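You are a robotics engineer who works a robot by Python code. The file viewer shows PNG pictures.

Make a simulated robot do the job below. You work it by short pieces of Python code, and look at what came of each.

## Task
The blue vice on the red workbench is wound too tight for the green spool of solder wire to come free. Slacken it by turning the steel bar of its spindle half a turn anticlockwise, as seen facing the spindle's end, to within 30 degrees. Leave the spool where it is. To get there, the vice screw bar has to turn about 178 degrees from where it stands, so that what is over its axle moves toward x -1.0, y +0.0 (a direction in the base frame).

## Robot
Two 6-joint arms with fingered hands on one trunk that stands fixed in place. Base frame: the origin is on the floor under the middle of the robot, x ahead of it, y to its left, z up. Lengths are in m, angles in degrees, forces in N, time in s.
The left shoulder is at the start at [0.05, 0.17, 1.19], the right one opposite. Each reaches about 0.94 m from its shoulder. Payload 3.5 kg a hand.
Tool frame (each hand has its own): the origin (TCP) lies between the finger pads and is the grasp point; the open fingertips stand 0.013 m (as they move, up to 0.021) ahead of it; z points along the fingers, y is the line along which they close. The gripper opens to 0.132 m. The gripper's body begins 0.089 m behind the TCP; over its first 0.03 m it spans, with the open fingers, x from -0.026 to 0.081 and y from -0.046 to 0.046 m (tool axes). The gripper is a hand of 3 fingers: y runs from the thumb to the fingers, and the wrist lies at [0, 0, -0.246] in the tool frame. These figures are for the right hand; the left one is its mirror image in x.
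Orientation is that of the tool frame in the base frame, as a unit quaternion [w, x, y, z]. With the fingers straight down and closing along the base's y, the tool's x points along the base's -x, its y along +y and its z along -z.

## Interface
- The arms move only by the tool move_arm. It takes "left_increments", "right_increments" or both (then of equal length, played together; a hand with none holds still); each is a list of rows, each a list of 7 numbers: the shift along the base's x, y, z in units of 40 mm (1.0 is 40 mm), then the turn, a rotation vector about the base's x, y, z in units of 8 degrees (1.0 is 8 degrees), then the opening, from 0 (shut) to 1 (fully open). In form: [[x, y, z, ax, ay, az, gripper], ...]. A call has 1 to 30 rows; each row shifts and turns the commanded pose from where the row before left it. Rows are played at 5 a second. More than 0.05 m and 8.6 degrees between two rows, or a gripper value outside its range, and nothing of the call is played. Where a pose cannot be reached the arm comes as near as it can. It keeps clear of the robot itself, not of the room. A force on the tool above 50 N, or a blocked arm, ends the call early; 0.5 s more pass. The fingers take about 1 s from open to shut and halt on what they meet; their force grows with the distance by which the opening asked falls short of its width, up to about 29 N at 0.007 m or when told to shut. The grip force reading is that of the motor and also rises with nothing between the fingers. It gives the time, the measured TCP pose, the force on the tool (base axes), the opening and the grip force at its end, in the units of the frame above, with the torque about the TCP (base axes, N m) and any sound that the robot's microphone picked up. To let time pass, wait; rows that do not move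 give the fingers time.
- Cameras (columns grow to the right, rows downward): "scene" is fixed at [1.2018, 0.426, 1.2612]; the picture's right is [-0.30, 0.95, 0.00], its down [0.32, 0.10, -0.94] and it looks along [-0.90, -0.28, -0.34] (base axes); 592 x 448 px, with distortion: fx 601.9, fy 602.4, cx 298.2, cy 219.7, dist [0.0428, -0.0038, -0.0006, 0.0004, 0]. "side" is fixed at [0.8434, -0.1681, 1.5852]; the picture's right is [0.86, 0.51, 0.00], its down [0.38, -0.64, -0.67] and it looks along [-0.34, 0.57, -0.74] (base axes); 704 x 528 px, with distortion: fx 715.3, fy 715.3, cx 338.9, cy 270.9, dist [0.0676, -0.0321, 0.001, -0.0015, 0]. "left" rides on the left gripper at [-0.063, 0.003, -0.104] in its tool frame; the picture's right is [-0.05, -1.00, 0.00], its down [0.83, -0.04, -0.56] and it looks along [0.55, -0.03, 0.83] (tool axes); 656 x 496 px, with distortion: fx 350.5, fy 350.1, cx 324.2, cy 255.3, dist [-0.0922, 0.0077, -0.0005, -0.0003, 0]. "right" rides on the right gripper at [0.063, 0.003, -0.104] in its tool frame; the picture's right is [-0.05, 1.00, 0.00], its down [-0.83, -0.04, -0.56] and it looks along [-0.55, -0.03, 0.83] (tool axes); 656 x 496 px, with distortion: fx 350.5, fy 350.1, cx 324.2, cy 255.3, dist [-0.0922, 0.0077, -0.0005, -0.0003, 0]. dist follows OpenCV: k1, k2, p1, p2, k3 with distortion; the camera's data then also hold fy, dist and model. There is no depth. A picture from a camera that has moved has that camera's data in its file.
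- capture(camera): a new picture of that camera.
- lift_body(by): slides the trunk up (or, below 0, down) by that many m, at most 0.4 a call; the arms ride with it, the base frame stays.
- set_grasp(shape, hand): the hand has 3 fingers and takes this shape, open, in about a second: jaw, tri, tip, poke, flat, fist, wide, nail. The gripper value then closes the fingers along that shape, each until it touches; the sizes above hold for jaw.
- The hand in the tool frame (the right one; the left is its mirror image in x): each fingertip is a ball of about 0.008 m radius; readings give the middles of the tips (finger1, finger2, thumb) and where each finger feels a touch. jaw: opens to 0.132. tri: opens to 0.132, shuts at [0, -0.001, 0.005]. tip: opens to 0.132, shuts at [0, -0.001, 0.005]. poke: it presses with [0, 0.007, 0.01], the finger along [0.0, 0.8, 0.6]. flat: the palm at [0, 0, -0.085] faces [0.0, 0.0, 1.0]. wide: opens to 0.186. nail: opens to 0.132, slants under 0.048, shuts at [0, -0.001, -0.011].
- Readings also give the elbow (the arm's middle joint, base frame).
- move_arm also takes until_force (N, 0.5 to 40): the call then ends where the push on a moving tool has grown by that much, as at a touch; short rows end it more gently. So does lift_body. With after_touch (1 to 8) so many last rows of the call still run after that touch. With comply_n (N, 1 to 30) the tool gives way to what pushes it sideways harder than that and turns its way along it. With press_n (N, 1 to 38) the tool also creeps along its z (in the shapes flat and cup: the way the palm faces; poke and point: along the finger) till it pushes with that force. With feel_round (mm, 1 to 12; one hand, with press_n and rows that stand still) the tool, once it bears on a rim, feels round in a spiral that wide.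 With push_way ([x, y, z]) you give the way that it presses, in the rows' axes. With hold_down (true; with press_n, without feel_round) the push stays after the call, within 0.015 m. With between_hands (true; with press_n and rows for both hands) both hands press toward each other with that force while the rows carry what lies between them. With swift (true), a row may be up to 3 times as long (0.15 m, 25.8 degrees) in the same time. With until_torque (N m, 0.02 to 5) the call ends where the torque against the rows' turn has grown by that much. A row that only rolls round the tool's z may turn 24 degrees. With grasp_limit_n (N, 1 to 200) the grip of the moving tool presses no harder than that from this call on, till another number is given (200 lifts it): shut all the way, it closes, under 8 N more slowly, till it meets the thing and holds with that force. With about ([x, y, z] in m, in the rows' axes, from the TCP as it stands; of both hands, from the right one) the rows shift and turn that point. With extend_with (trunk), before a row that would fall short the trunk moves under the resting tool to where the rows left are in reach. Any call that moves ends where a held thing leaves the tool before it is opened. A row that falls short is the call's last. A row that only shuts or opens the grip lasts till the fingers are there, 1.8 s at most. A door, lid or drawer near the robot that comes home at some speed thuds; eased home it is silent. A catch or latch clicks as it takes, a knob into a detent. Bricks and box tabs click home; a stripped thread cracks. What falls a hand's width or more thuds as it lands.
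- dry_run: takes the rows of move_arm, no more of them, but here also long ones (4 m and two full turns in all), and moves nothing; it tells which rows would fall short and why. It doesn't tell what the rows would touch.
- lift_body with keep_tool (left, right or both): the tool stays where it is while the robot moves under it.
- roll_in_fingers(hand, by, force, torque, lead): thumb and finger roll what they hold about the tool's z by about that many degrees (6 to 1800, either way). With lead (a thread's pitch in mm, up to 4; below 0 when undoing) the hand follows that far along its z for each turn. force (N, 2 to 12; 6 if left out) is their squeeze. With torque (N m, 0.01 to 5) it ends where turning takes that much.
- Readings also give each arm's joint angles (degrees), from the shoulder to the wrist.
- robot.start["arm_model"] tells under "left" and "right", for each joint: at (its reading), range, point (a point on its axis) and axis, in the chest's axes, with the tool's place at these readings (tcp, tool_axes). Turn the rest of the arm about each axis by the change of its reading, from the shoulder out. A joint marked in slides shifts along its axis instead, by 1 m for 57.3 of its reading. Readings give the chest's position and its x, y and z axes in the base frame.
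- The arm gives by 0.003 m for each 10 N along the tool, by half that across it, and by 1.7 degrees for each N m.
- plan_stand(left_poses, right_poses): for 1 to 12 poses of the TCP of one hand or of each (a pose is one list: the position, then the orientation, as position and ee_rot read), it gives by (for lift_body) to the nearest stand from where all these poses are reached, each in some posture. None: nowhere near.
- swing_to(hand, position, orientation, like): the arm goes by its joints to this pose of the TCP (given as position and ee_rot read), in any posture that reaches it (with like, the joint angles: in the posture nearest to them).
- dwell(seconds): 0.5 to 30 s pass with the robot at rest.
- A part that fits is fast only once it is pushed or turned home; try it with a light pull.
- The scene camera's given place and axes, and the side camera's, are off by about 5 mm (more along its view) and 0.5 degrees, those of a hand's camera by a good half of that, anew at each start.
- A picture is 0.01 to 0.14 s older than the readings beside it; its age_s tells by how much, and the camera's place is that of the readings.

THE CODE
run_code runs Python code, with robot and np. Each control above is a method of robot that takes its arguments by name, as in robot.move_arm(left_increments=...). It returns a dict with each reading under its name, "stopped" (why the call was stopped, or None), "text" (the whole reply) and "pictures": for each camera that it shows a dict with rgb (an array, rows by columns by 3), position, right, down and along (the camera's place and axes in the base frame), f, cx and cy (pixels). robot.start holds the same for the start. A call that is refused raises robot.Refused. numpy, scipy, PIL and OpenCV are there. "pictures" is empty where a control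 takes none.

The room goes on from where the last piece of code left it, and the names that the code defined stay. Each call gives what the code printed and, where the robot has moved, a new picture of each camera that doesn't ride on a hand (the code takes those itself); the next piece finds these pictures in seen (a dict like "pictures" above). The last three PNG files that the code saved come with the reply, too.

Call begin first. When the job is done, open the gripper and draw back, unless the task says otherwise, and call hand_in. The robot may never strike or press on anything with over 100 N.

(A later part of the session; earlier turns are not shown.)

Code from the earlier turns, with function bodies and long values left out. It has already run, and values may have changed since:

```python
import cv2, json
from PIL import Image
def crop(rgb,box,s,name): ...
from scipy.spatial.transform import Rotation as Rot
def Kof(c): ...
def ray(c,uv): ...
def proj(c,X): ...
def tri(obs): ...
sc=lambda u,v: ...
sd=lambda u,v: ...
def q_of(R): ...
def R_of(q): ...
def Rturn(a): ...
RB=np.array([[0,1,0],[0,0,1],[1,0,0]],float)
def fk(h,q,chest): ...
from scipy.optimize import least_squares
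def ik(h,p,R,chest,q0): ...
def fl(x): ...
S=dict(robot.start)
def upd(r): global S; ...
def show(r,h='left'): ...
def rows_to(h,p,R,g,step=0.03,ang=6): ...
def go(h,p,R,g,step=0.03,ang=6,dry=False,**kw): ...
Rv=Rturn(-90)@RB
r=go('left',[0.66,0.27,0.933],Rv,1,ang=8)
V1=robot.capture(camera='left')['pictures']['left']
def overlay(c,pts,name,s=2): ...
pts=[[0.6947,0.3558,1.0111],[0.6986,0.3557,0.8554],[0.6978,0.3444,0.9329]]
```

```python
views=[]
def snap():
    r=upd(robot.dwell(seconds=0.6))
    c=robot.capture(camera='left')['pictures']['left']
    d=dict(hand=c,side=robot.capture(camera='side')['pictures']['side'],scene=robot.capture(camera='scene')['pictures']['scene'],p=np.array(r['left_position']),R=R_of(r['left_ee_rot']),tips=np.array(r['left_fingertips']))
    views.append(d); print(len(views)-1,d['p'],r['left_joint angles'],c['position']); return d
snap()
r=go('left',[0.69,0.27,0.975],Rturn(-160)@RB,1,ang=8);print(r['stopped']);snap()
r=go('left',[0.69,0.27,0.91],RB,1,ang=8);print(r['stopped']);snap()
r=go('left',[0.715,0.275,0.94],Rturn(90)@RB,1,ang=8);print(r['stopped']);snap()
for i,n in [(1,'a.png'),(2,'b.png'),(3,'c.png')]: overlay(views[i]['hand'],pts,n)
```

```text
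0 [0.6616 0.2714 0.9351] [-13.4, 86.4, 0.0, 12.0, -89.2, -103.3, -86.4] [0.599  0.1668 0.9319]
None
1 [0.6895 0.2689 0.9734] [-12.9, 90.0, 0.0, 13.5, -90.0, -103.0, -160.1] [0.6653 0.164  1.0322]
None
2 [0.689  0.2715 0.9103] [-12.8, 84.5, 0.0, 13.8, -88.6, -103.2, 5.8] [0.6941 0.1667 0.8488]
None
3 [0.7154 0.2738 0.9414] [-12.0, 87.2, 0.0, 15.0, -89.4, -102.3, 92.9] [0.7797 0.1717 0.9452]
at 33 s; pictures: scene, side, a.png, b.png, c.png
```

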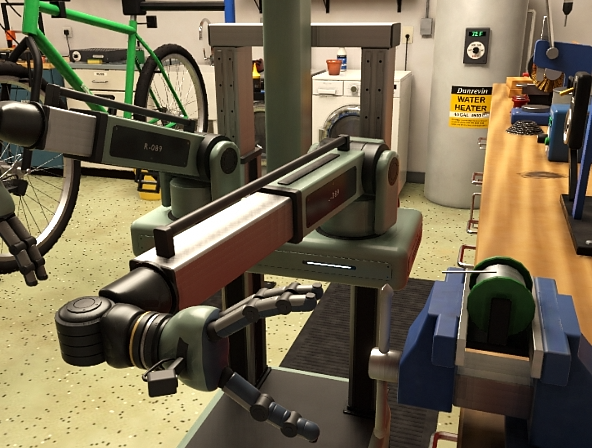

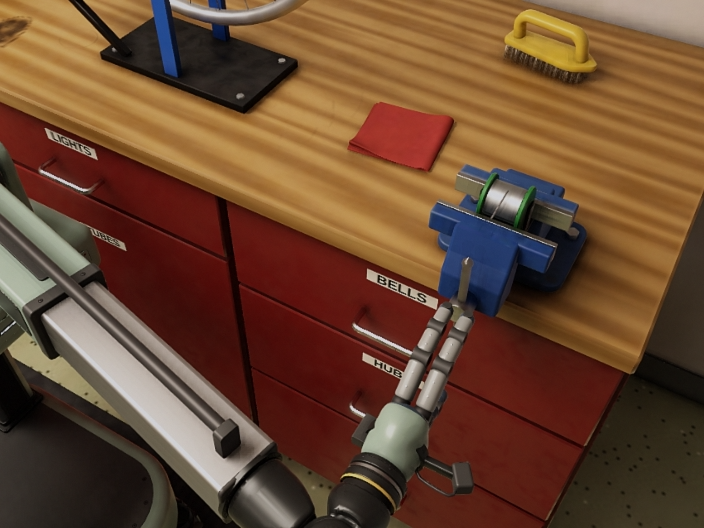

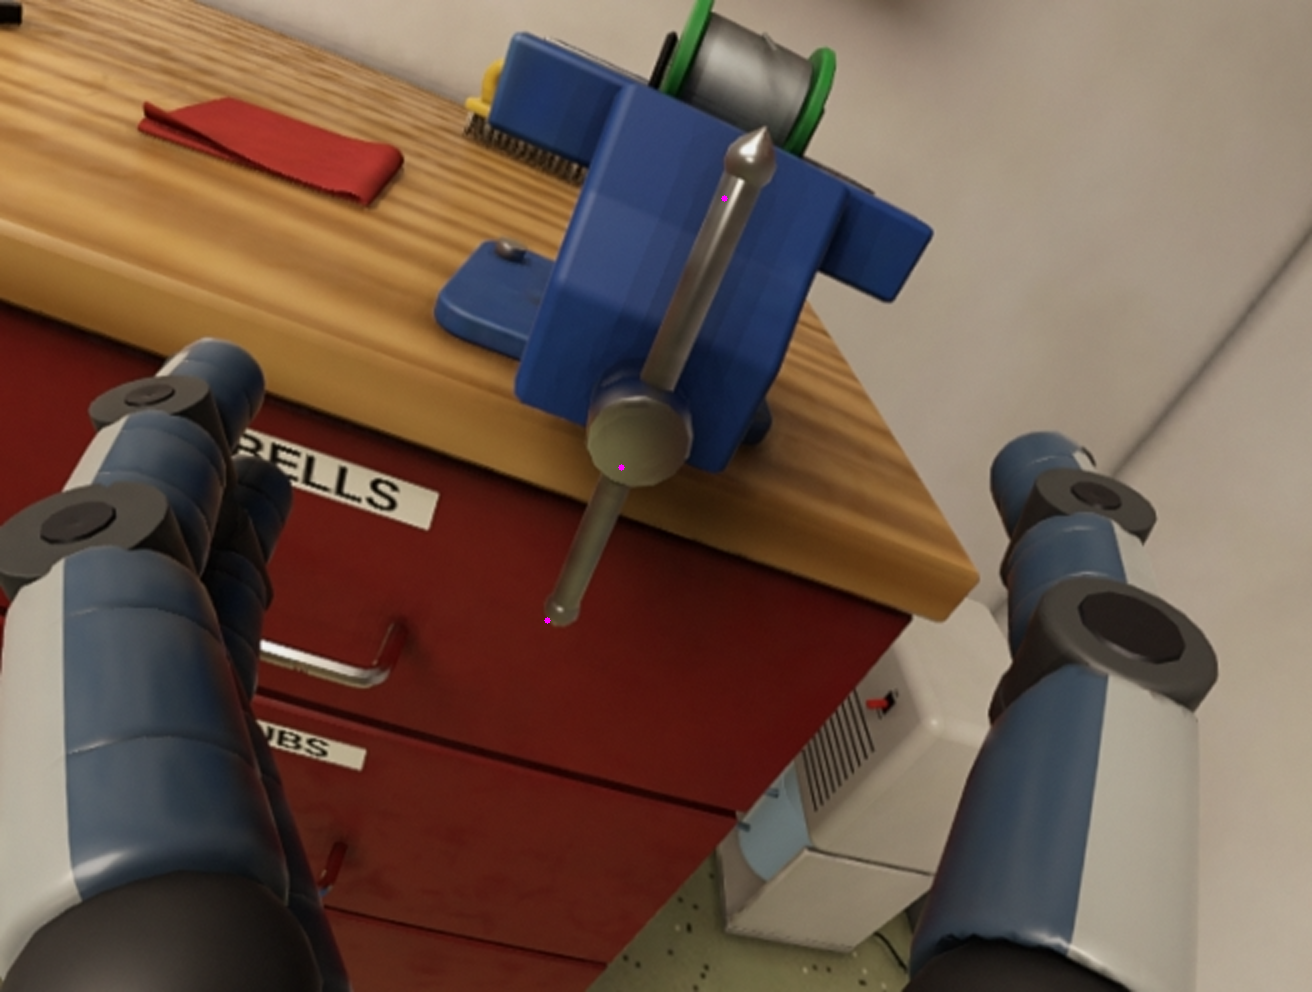

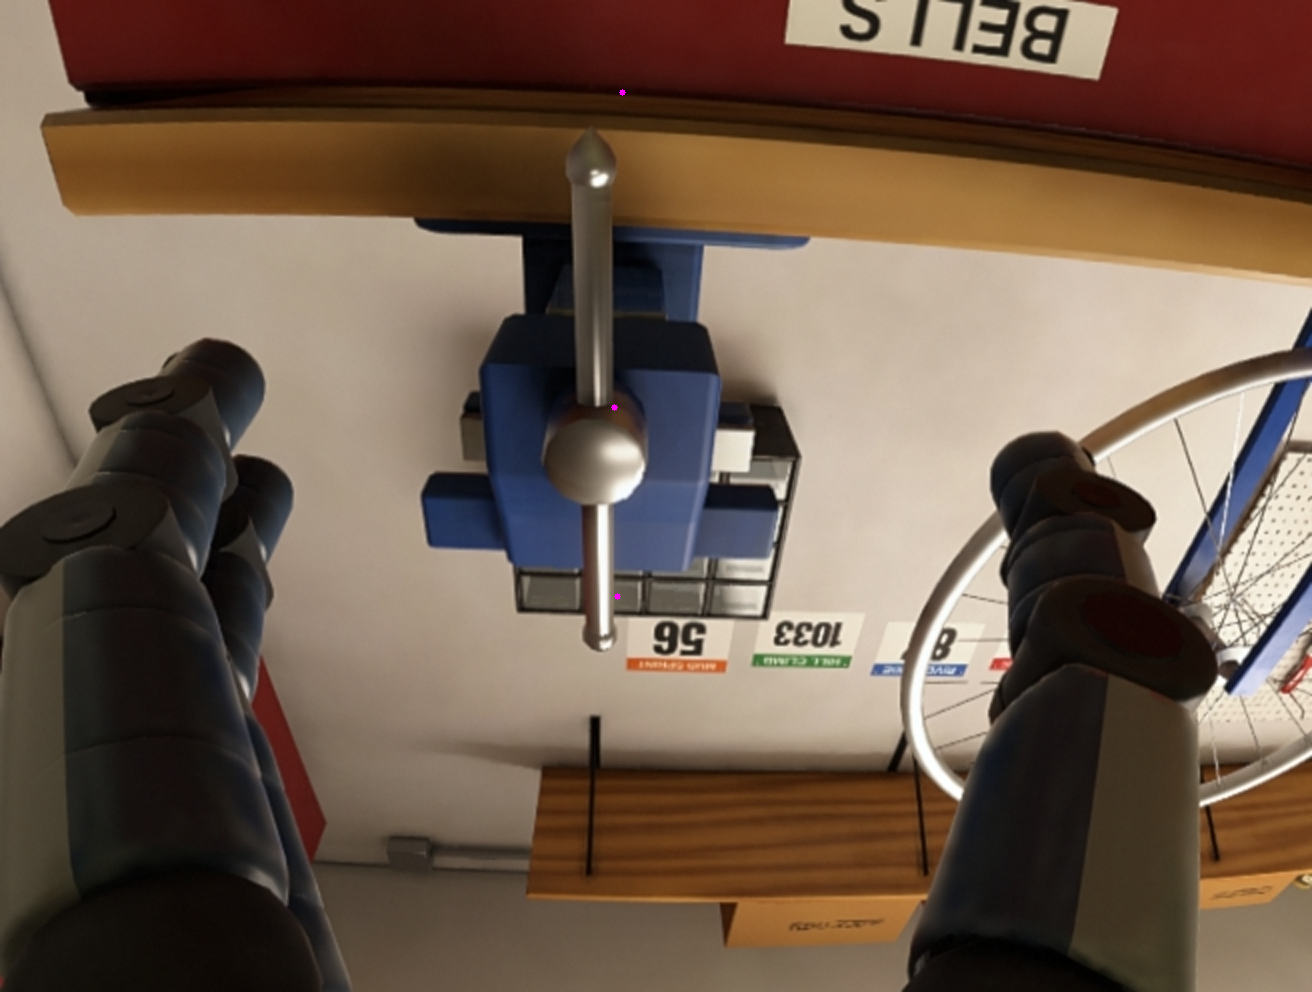

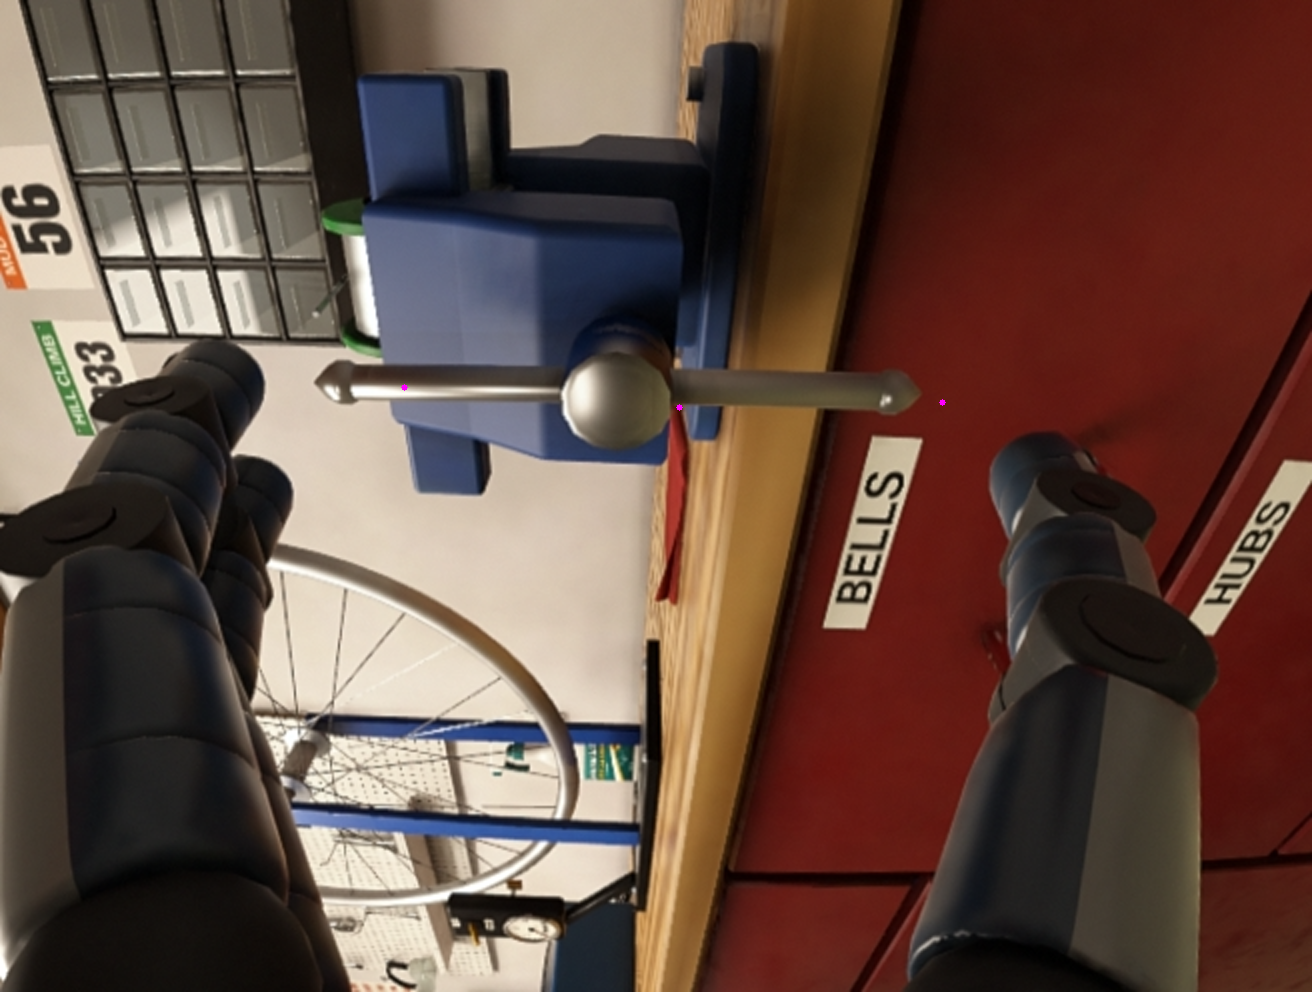

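```python
h2=lambda u,v:((u+.5)/2-.5,(v+.5)/2-.5)
obs={'top':{0:(928,461),1:(750,160),2:(599,635),3:(340,382)},
     'bot':{0:(418,455),1:(562,610),2:(591,163),3:(895,392)},
     'hub':{0:(677,469),1:(639,442),2:(595,459),3:(616,401)},
     'ttip':{0:(951,462),1:(765,126),3:(314,381)},
     'btip':{0:(391,455),2:(591,127),3:(921,393)}}
for k,o in obs.items(): print(k,*tri([(views[i]['hand'],h2(*uv)) for i,uv in o.items()]))
def corr(c,x):
    M=np.stack([c['right'],c['down'],c['along']],1); M2=M@Rot.from_rotvec(x[3:6]).as_matrix()
    d=dict(c); d['position']=c['position']+M@x[:3]; d['right'],d['down'],d['along']=M2.T; return d
keys=list(obs)
def res(x):
    out=list(x[:3]/0.003)+list(x[3:6]/np.radians(.3))
    for j,k in enumerate(keys):
        for i,uv in obs[k].items():
            out+=list((proj(corr(views[i]['hand'],x),x[6+3*j:9+3*j])[0]-h2(*uv))/1.0)
    return np.array(out)
x0=np.r_[np.zeros(6),np.concatenate([tri([(views[i]['hand'],h2(*uv)) for i,uv in obs[k].items()])[0] for k in keys])]
s=least_squares(res,x0,x_scale=0.001); HX=s.x[:6]
print(HX[:3],np.degrees(HX[3:]),np.sqrt(np.mean(s.fun[6:]**2)))
X={k:s.x[6+3*j:9+3*j] for j,k in enumerate(keys)};print(X)
print('mid',(X['top']+X['bot'])/2,'half',np.linalg.norm(X['top']-X['bot'])/2,'ang',np.degrees(np.arctan2(-(X['top']-X['bot'])[0],(X['top']-X['bot'])[2])))
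# body front face corners
for n,o in {'frontL':{0:(628,308),1:(517,390),2:(718,375)},'frontR':{1:(722,470),2:(481,364),3:(680,232)},'jawL':{0:(930,190),1:(520,34)},'jawR':{1:(933,232),3:(360,78)}}.items():
    print(n,*tri([(corr(views[i]['hand'],HX),h2(*uv)) for i,uv in o.items()]))
```

```text
top [0.6986 0.3489 1.0235] [np.float64(0.0017555524878200724), np.float64(0.003151958326659649), np.float64(0.001997985508522674), np.float64(0.0028334205778682876)]
bot [0.7031 0.3479 0.8704] [np.float64(0.002047337735324289), np.float64(0.0026938831539187885), np.float64(0.0021161855309831334), np.float64(0.002778687361744717)]
hub [0.7005 0.3395 0.9467] [np.float64(0.0017802995095470226), np.float64(0.0024425359559412476), np.float64(0.00199968027022642), np.float64(0.0030955211395421478)]
ttip [0.6978 0.3494 1.0313] [np.float64(0.0022544320596335665), np.float64(0.0023612135226595892), np.float64(0.0028655555129730443)]
btip [0.7042 0.3485 0.8628] [np.float64(0.002836195884582588), np.float64(0.0011392336093124877), np.float64(0.0027521524356676082)]
[0.0016 0.0026 0.0015] [0.1284 0.1796 0.1745] 0.6528039525434112
{'top': array([0.6983, 0.344 , 1.0214]), 'bot': array([0.7028, 0.3432, 0.8726]), 'hub': array([0.7002, 0.3348, 0.9468]), 'ttip': array([0.6984, 0.3445, 1.0292]), 'btip': array([0.703 , 0.3434, 0.865 ])}
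mid [0.7006 0.3436 0.947 ] half 0.07445713714616846 ang 1.7243537808601457
frontL [0.6646 0.3656 0.9325] [np.float64(0.0008004918900165432), np.float64(0.00048442448876614215), np.float64(0.0004898440500035394)]
frontR [0.7361 0.3649 0.9323] [np.float64(0.00030214518954373463), np.float64(0.00043856597293249), np.float64(0.0005058834217456777)]
jawL [0.6314 0.3971 1.0239] [np.float64(0.00013878965595815685), np.float64(0.00013878965595836938)]
jawR [0.7698 0.3943 1.0234] [np.float64(0.00016190198909069752), np.float64(0.00016190198909077624)]
at 33 s; pictures: none, as the robot has not moved
```

```python
def ov(c,pts,box,s,rad=None):
    x0,y0,x1,y1=box
    im=cv2.resize(c['rgb'][y0:y1,x0:x1],None,fx=s,fy=s,interpolation=cv2.INTER_CUBIC).copy()
    for p in pts:
        u,v=proj(c,p)[0]; q=(int(round((u-x0+.5)*s-.5)),int(round((v-y0+.5)*s-.5)))
        cv2.circle(im,q,2,(255,0,255),-1)
        if rad: cv2.circle(im,q,int(rad*c['f']/((p-c['position'])@c['along'])*s),(0,255,0),1)
    return im
def tipsw(v): return [v['p']+v['R']@t for t in v['tips']]
v=views[3]; al=tipsw(v)+[X['top'],X['bot'],X['hub']]
Image.fromarray(ov(v['scene'],al,(260,260,440,448),5,0.008)).save('a.png')
v=views[0]; al=tipsw(v)+[X['top'],X['bot'],X['hub']]
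Image.fromarray(ov(v['side'],al,(350,240,500,410),6,0.008)).save('b.png')
v=views[2]
Image.fromarray(ov(corr(v['hand'],HX),tipsw(v),(0,120,656,340),2,0.008)).save('c.png')
```

```text
at 33 s; pictures: a.png, b.png, c.png
```

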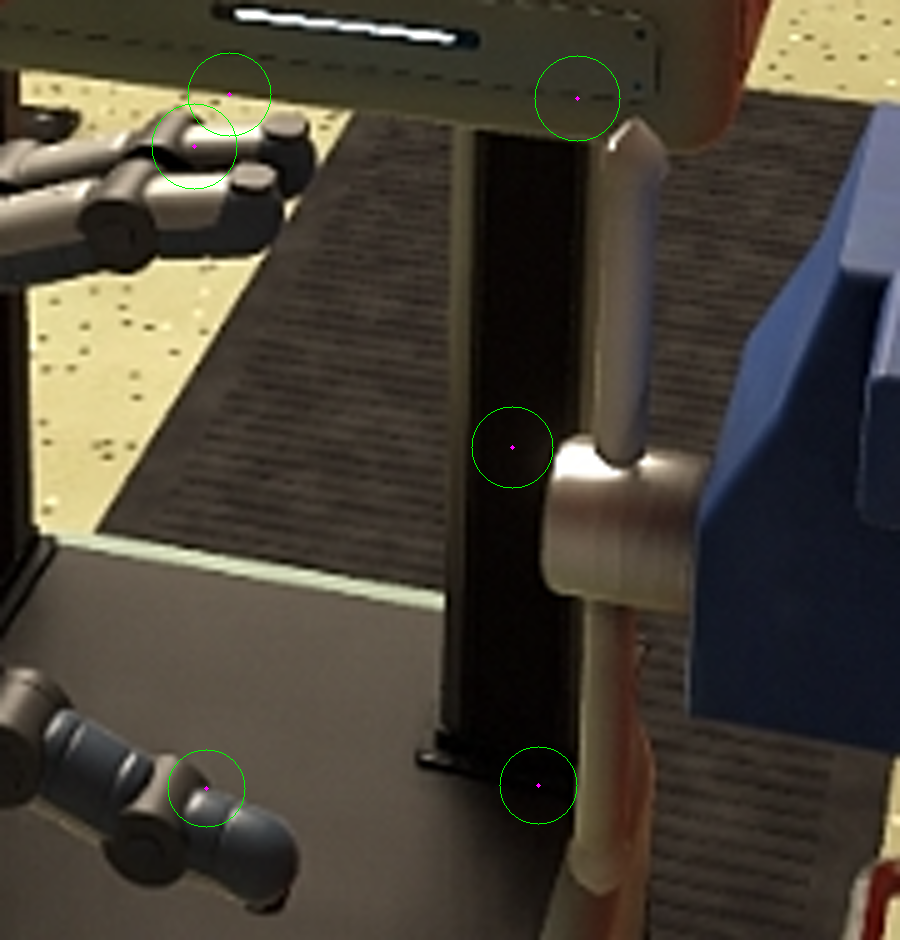

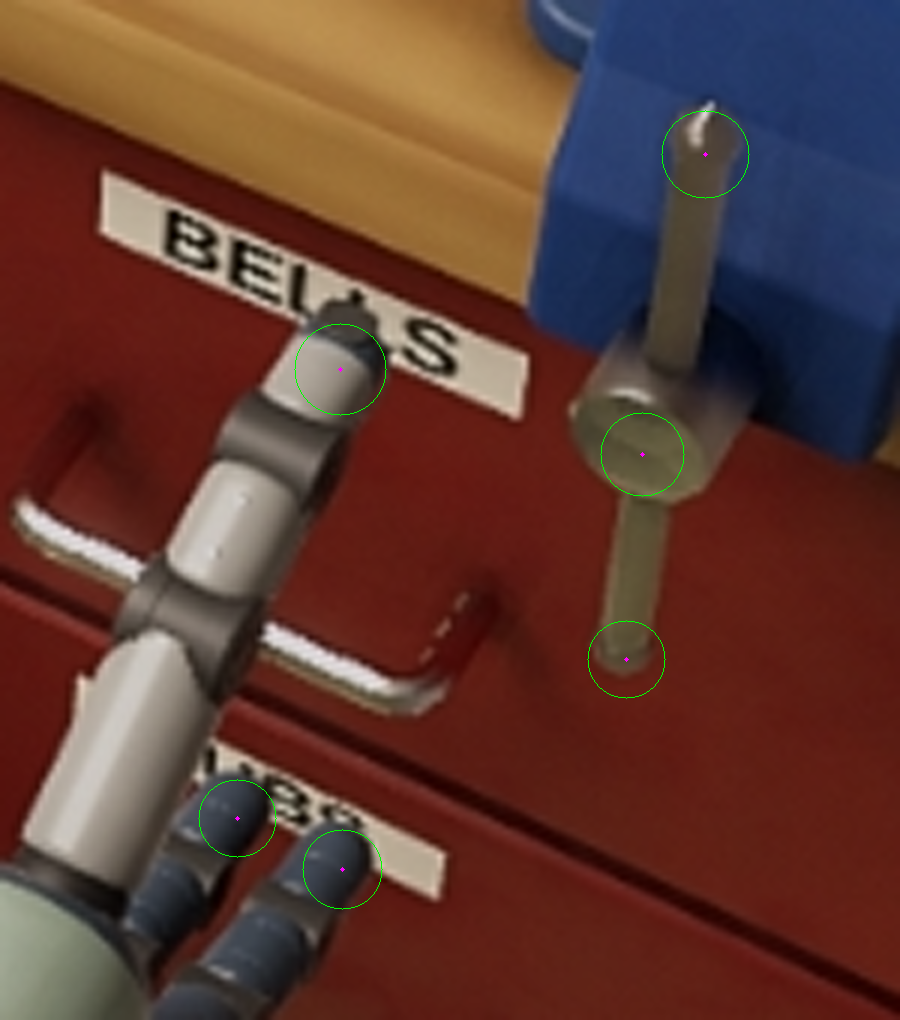

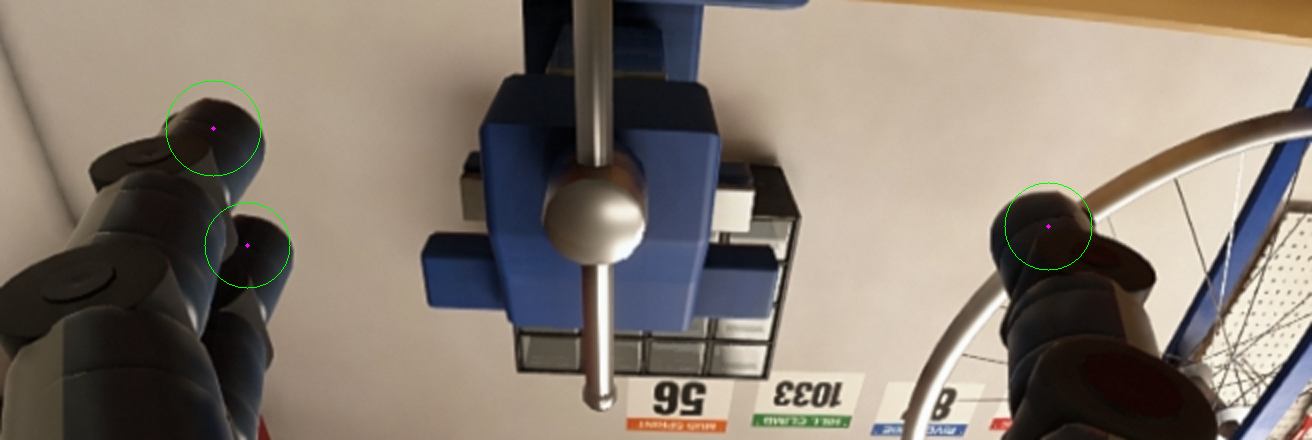

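```python
C=np.array([0.7005,0.3465,0.947]); A0=1.7; RG=0.050
def pose(a,dy=0,R0=RB,rg=RG): return C+Rturn(a)@np.array([0,0,rg])+np.array([0,dy,0]), Rturn(a)@R0
p,R=pose(A0,-0.065)
r=go('left',p,R,0.35,ang=8);show(r)
p,R=pose(A0,-0.035)
r=go('left',p,R,0.35,step=0.01,until_force=4);show(r);print(r['left_fingertips'])
d=snap()
Image.fromarray(ov(corr(d['hand'],HX),tipsw(d)+[pose(A0)[0]],(0,0,656,496),2)).save('a.png')
```

```text
t 35.5 stopped None
   position [0.698, 0.2806, 0.9973]
   ee_rot [-0.495, 0.493, 0.508, 0.504]
   ft_force [0.4, -0.3, -0.5]
   moment [-0.02, -0.02, 0.02]
   grip_width 0.044
   gripper_force 0.1
   joint angles [-11.7, 92.1, 0.0, 13.9, -90.3, -102.0, -0.7]
t 37.2 stopped None
   position [0.7006, 0.3131, 0.9948]
   ee_rot [-0.492, 0.494, 0.506, 0.508]
   ft_force [0.3, 0.1, 0.2]
   moment [-0.01, 0.01, -0.03]
   grip_width 0.044
   gripper_force 0.1
   joint angles [-9.0, 92.0, 0.0, 13.6, -90.3, -98.8, -0.5]
[[-0.0123, 0.0302, 0.006], [0.0123, 0.0298, 0.0056], [0.0001, -0.032, 0.0055]]
4 [0.7006 0.3131 0.9949] [-9.0, 92.0, 0.0, 13.6, -90.3, -98.8, -0.5] [0.7047 0.2075 0.9337]
at 38 s; pictures: scene, side, a.png
```

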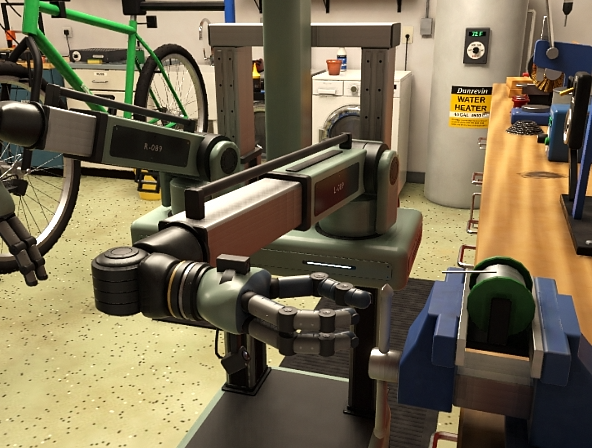

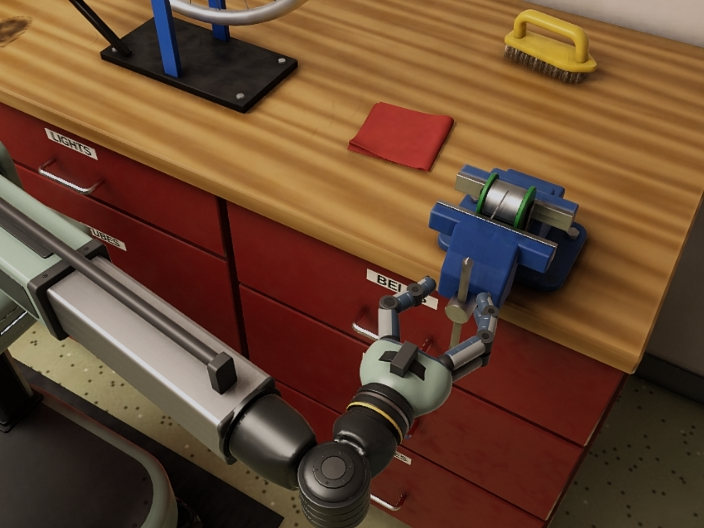

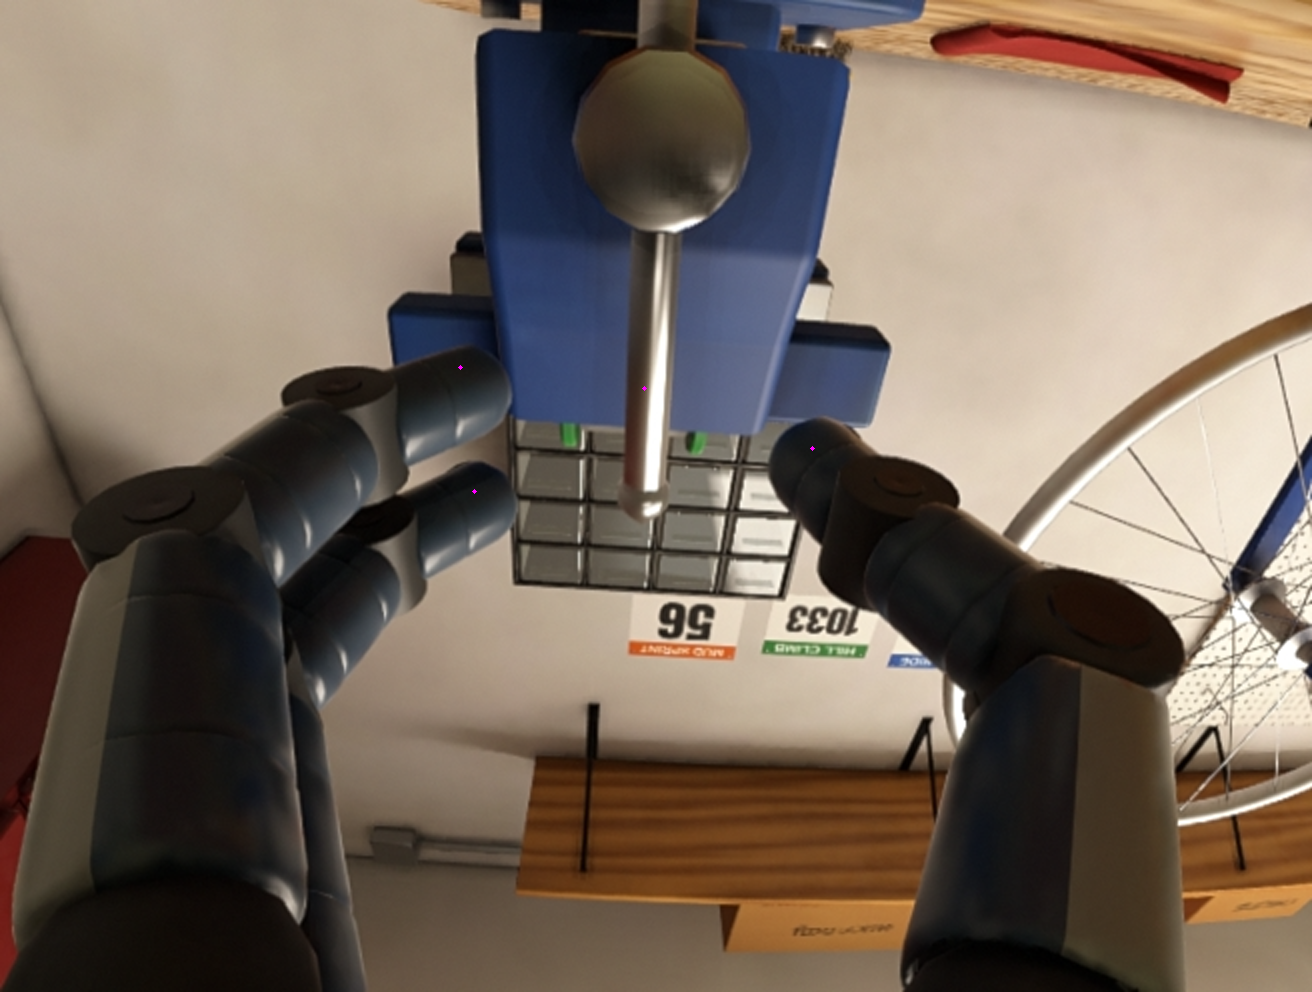

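```python
p,R=pose(A0,-0.001)
r=go('left',p,R,0.35,step=0.006,until_force=4);show(r)
if not r['stopped']:
    r=upd(robot.move_arm(left_increments=[[0,0,0,0,0,0,0.15],[0,0,0,0,0,0,0.15]]));show(r)
    d=snap()
    Image.fromarray(ov(corr(d['hand'],HX),tipsw(d)+[pose(A0)[0]],(0,0,656,496),2)).save('a.png')
    Image.fromarray(ov(d['scene'],[],(280,240,460,448),5)).save('b.png')
    Image.fromarray(ov(d['side'],[],(380,200,560,380),5)).save('c.png')
```

```text
t 39.6 stopped None
   position [0.6982, 0.3439, 0.9965]
   ee_rot [-0.491, 0.492, 0.506, 0.51]
   ft_force [0.0, 0.3, -0.4]
   moment [0.01, 0.01, 0.0]
   grip_width 0.044
   gripper_force 0.0
   joint angles [-6.3, 92.1, 0.0, 13.3, -90.4, -96.1, -0.1]
t 41.0 stopped None
   position [0.6977, 0.3441, 0.9968]
   ee_rot [-0.492, 0.492, 0.507, 0.51]
   ft_force [-0.4, 0.3, 0.2]
   moment [0.03, 0.03, -0.01]
   grip_width 0.0197
   gripper_force 0.0
   joint angles [-6.3, 92.1, 0.0, 13.2, -90.4, -96.0, -0.2]
5 [0.6977 0.3441 0.9968] [-6.3, 92.1, 0.0, 13.2, -90.4, -96.0, -0.2] [0.7039 0.2398 0.9345]
at 42 s; pictures: scene, side, a.png, b.png, c.png
```

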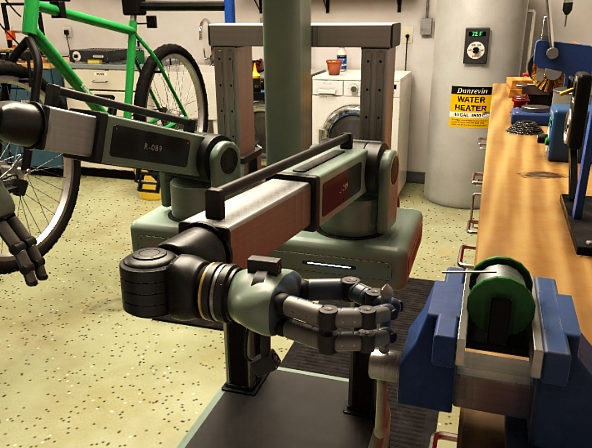

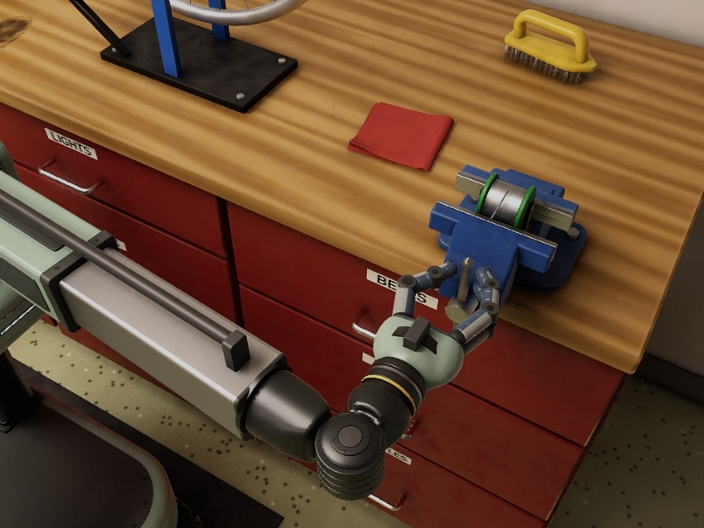

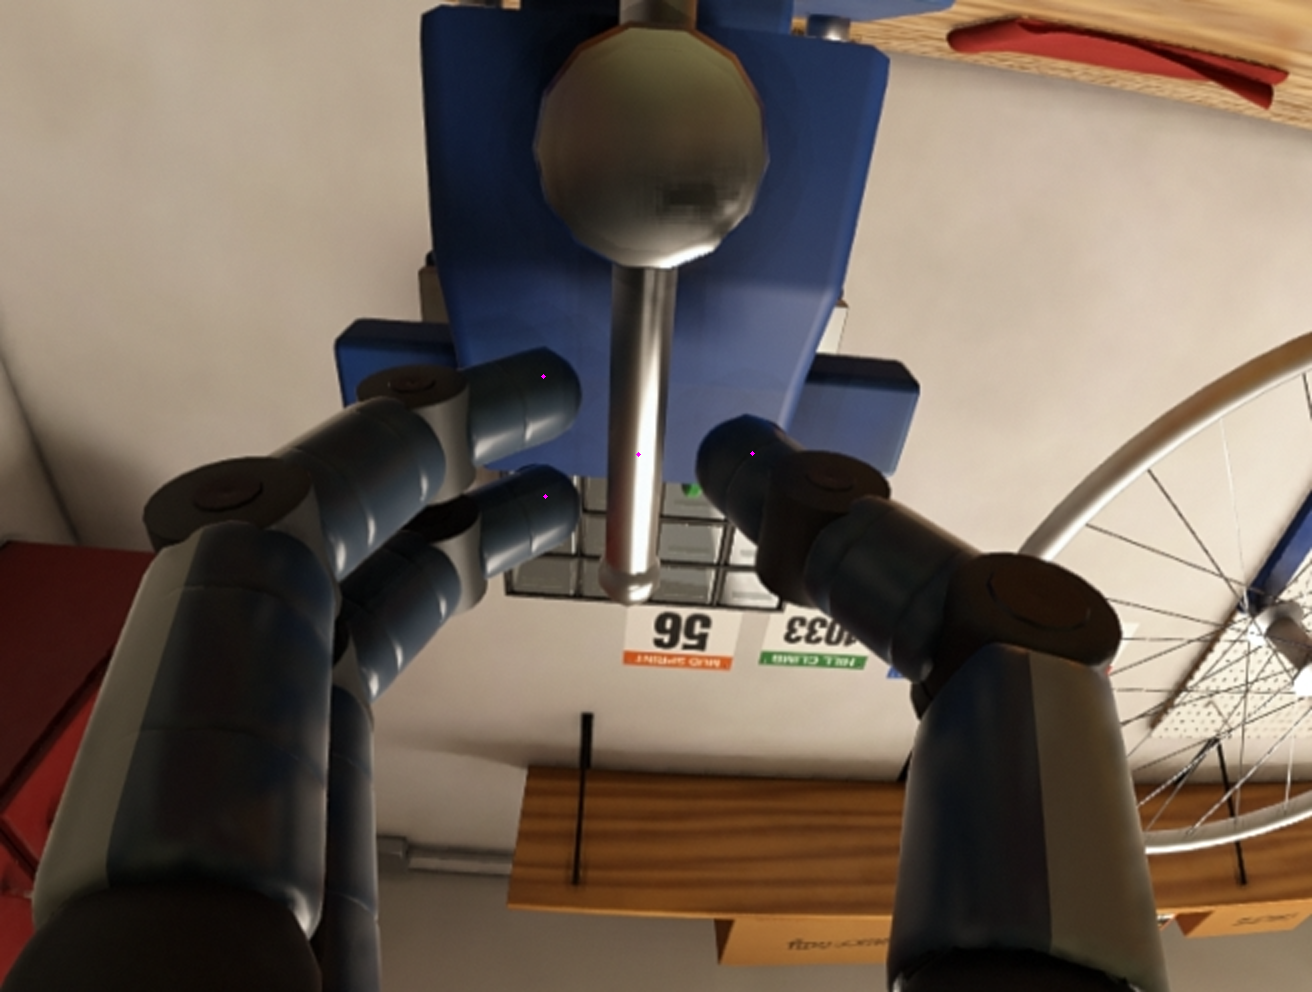

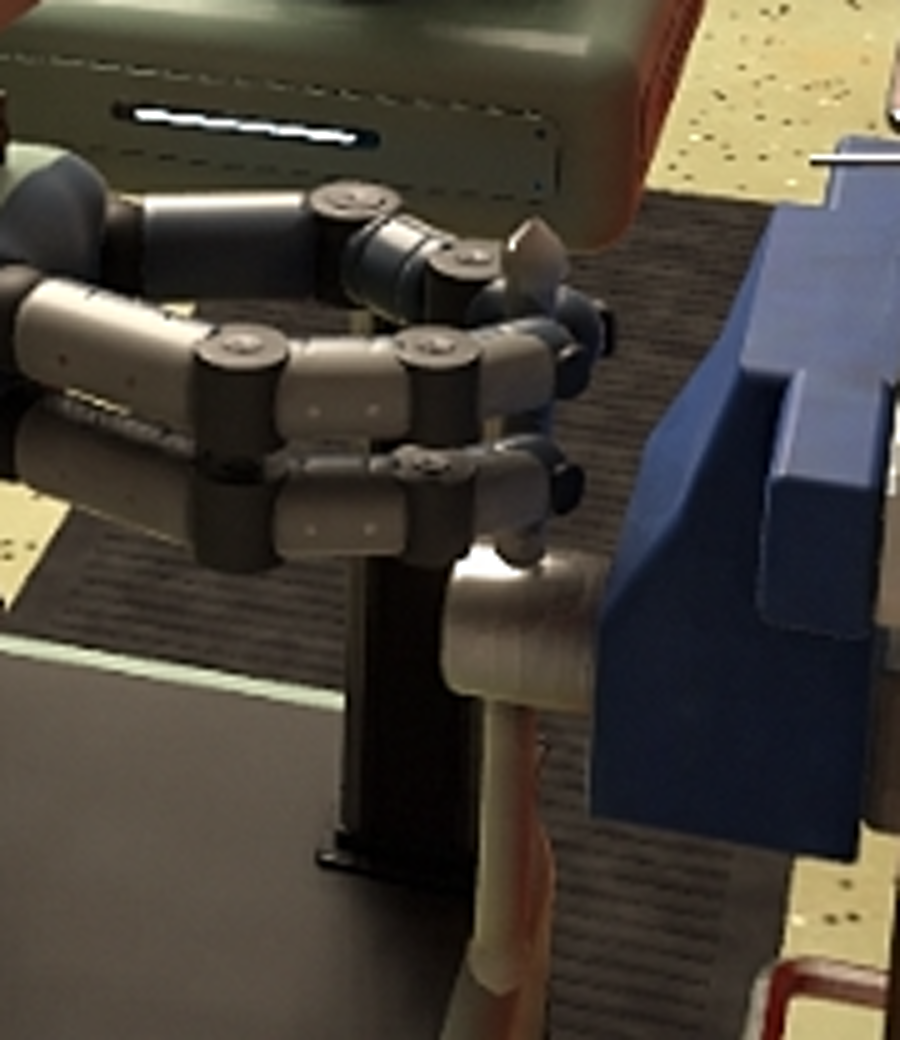

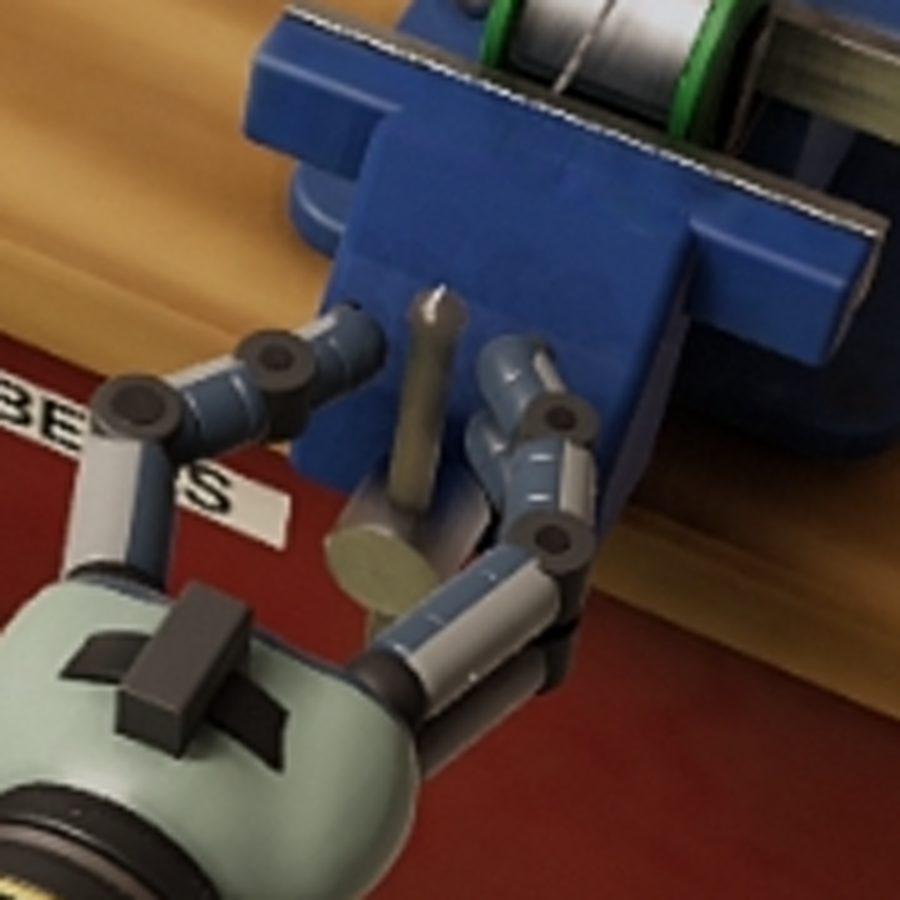

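```python
r=upd(robot.move_arm(left_increments=[[0,0,0,0,0,0,0.0]]*3));print(r['text'])
def hand_ang(r,R0=RB):
    D=R_of(r['left_ee_rot'])@R0.T; z=D@np.array([0,0,1.]); return np.degrees(np.arctan2(-z[0],z[2]))
def report(r,R0=RB):
    p=np.array(r['left_position']);d=p-C;F=np.array(r['left_ft_force']);M=np.array(r['left_moment'])
    rad=np.array([d[0],0,d[2]]);rr=np.linalg.norm(rad);rad/=rr;tan=np.cross([0,-1,0],rad)
    print('stop',r['stopped'],'| pos ang %.1f hand ang %.1f r %.4f y %.4f | Ft %.1f Fr %.1f Fy %.1f | tq %.2f'%(np.degrees(np.arctan2(-d[0],d[2])),hand_ang(r,R0),rr,p[1],F@tan,F@rad,F[1],-(M+np.cross(d,F))[1]),'M',M,'w',r['left_grip_width'],'gf',r['left_gripper_force'],'j7',r['left_joint angles'][6],[ (k,r[k]) for k in r if 'sound' in k or 'heard' in k])
def turn(deg,step=2,dy=0,g=0.0,**kw):
    n=int(np.ceil(abs(deg)/step)); ab=C-np.array(S['left_position']); ab[1]=0
    return upd(robot.move_arm(left_increments=[[0,dy/n/0.04,0,0,-deg/n/8,0,g]]*n,about=fl(ab),**kw))
report(r)
for i in range(3):
    r=turn(4,step=1);report(r)
    if r['stopped'] or np.linalg.norm(r['left_ft_force'])>30: break
d=snap()
Image.fromarray(ov(corr(d['hand'],HX),[],(0,0,656,496),2)).save('a.png')
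print(r['text'])
```

```text
t: 43.3
left_position: [0.696, 0.3552, 0.9975]
left_ee_rot: [-0.493, 0.49, 0.51, 0.508]
left_ft_force: [-2.3, 16.8, 1.2]
left_mean force: [-0.07, 4.93, 0.0]
left_moment: [0.01, 0.0, 0.06]
left_grip_width: 0.0023
left_gripper_force: 28.7
left_shape: jaw
left_fingertips: [[-0.0118, 0.0043, 0.0027], [0.0121, 0.0042, 0.0028], [0.0, -0.0036, 0.0007]]
left_touch: [[-0.0107, 0.0051, -0.004], [0.0114, 0.005, -0.0042], [0.0003, -0.0012, -0.0036]]
left_joint angles: [-5.6, 92.1, 0.0, 13.2, -90.4, -95.7, -0.2]
left_elbow: [0.5982, 0.1177, 0.9901]
right_position: [0.5008, -0.3023, 0.8794]
right_ee_rot: [0.0, 0.0, 1.0, -0.001]
right_ft_force: [0.1, -0.2, 0.5]
right_mean force: [0.09, -0.18, -0.16]
right_moment: [-0.01, 0.03, -0.02]
right_grip_width: 0.132
right_gripper_force: 0.1
right_shape: jaw
right_fingertips: [[0.012, 0.0739, 0.0049], [-0.0118, 0.0743, 0.0049], [-0.0001, -0.0757, 0.0038]]
right_joint angles: [16.5, 107.9, 0.0, 4.3, 0.0, -107.9, -106.5]
right_elbow: [0.4095, -0.2738, 1.0905]
left joints allow a turn about the tool's z of: [170.0, -170.0]
trunk travel left (down, up): [-0.455, 0.255]
chest position: [-0.001, 0.0018, 0.974]
chest axes: [[1.0, 0.0004, -0.0001], [-0.0004, 1.0, -0.0013], [0.0001, 0.0013, 1.0]]
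stop None | pos ang 5.1 hand ang 2.0 r 0.0507 y 0.3552 | Ft 2.2 Fr 1.4 Fy 16.8 | tq 0.11 M [0.01 0.   0.06] w 0.0023 gf 28.7 j7 -0.2 []
stop None | pos ang 6.1 hand ang 5.8 r 0.0490 y 0.3546 | Ft -4.9 Fr 3.5 Fy 16.7 | tq -0.29 M [-0.06  0.05  0.09] w 0.0019 gf 29.7 j7 3.6 []
stop None | pos ang 7.7 hand ang 9.9 r 0.0498 y 0.3557 | Ft -7.4 Fr 2.0 Fy 18.2 | tq -0.49 M [-0.08  0.12  0.15] w 0.0016 gf 29.2 j7 7.6 []
stop None | pos ang 11.7 hand ang 13.7 r 0.0494 y 0.3559 | Ft -12.3 Fr -0.2 Fy 18.8 | tq -0.78 M [-0.09  0.17  0.23] w 0.0008 gf 29.0 j7 11.6 []
6 [0.6904 0.3559 0.9953] [-5.5, 92.2, 0.0, 12.9, -89.9, -95.7, 11.7] [0.7101 0.2525 0.936 ]
t: 46.9
left_position: [0.6905, 0.3559, 0.9954]
left_ee_rot: [-0.436, 0.438, 0.559, 0.554]
left_ft_force: [12.1, 18.8, 2.3]
left_moment: [-0.09, 0.17, 0.23]
left_grip_width: 0.0008
left_gripper_force: 29.0
left_shape: jaw
left_fingertips: [[-0.0118, 0.0043, 0.0027], [0.012, 0.0069, 0.0039], [-0.001, -0.001, -0.0013]]
left_touch: [-, [0.0112, 0.0117, -0.0056], [-0.0016, 0.0035, -0.0038]]
left_joint angles: [-5.5, 92.2, 0.0, 12.9, -89.9, -95.7, 11.6]
left_elbow: [0.5932, 0.1169, 0.9899]
right_position: [0.5023, -0.3026, 0.8783]
right_ee_rot: [-0.001, 0.0, 1.0, -0.001]
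right_ft_force: [0.6, 0.3, -0.2]
right_moment: [0.01, 0.04, 0.01]
right_grip_width: 0.132
right_gripper_force: 0.1
right_shape: jaw
right_fingertips: [[0.012, 0.0739, 0.0049], [-0.0118, 0.0743, 0.0049], [-0.0001, -0.0757, 0.0038]]
right_joint angles: [16.5, 107.9, 0.0, 4.2, 0.0, -107.9, -106.5]
right_elbow: [0.4087, -0.2772, 1.0911]
left joints allow a turn about the tool's z of: [180.0, -160.0]
trunk travel left (down, up): [-0.455, 0.255]
chest position: [0.0004, 0.0019, 0.974]
chest axes: [[1.0, 0.0, -0.0012], [0.0, 1.0, -0.0016], [0.0012, 0.0016, 1.0]]
at 48 s; pictures: scene, side, a.png
```

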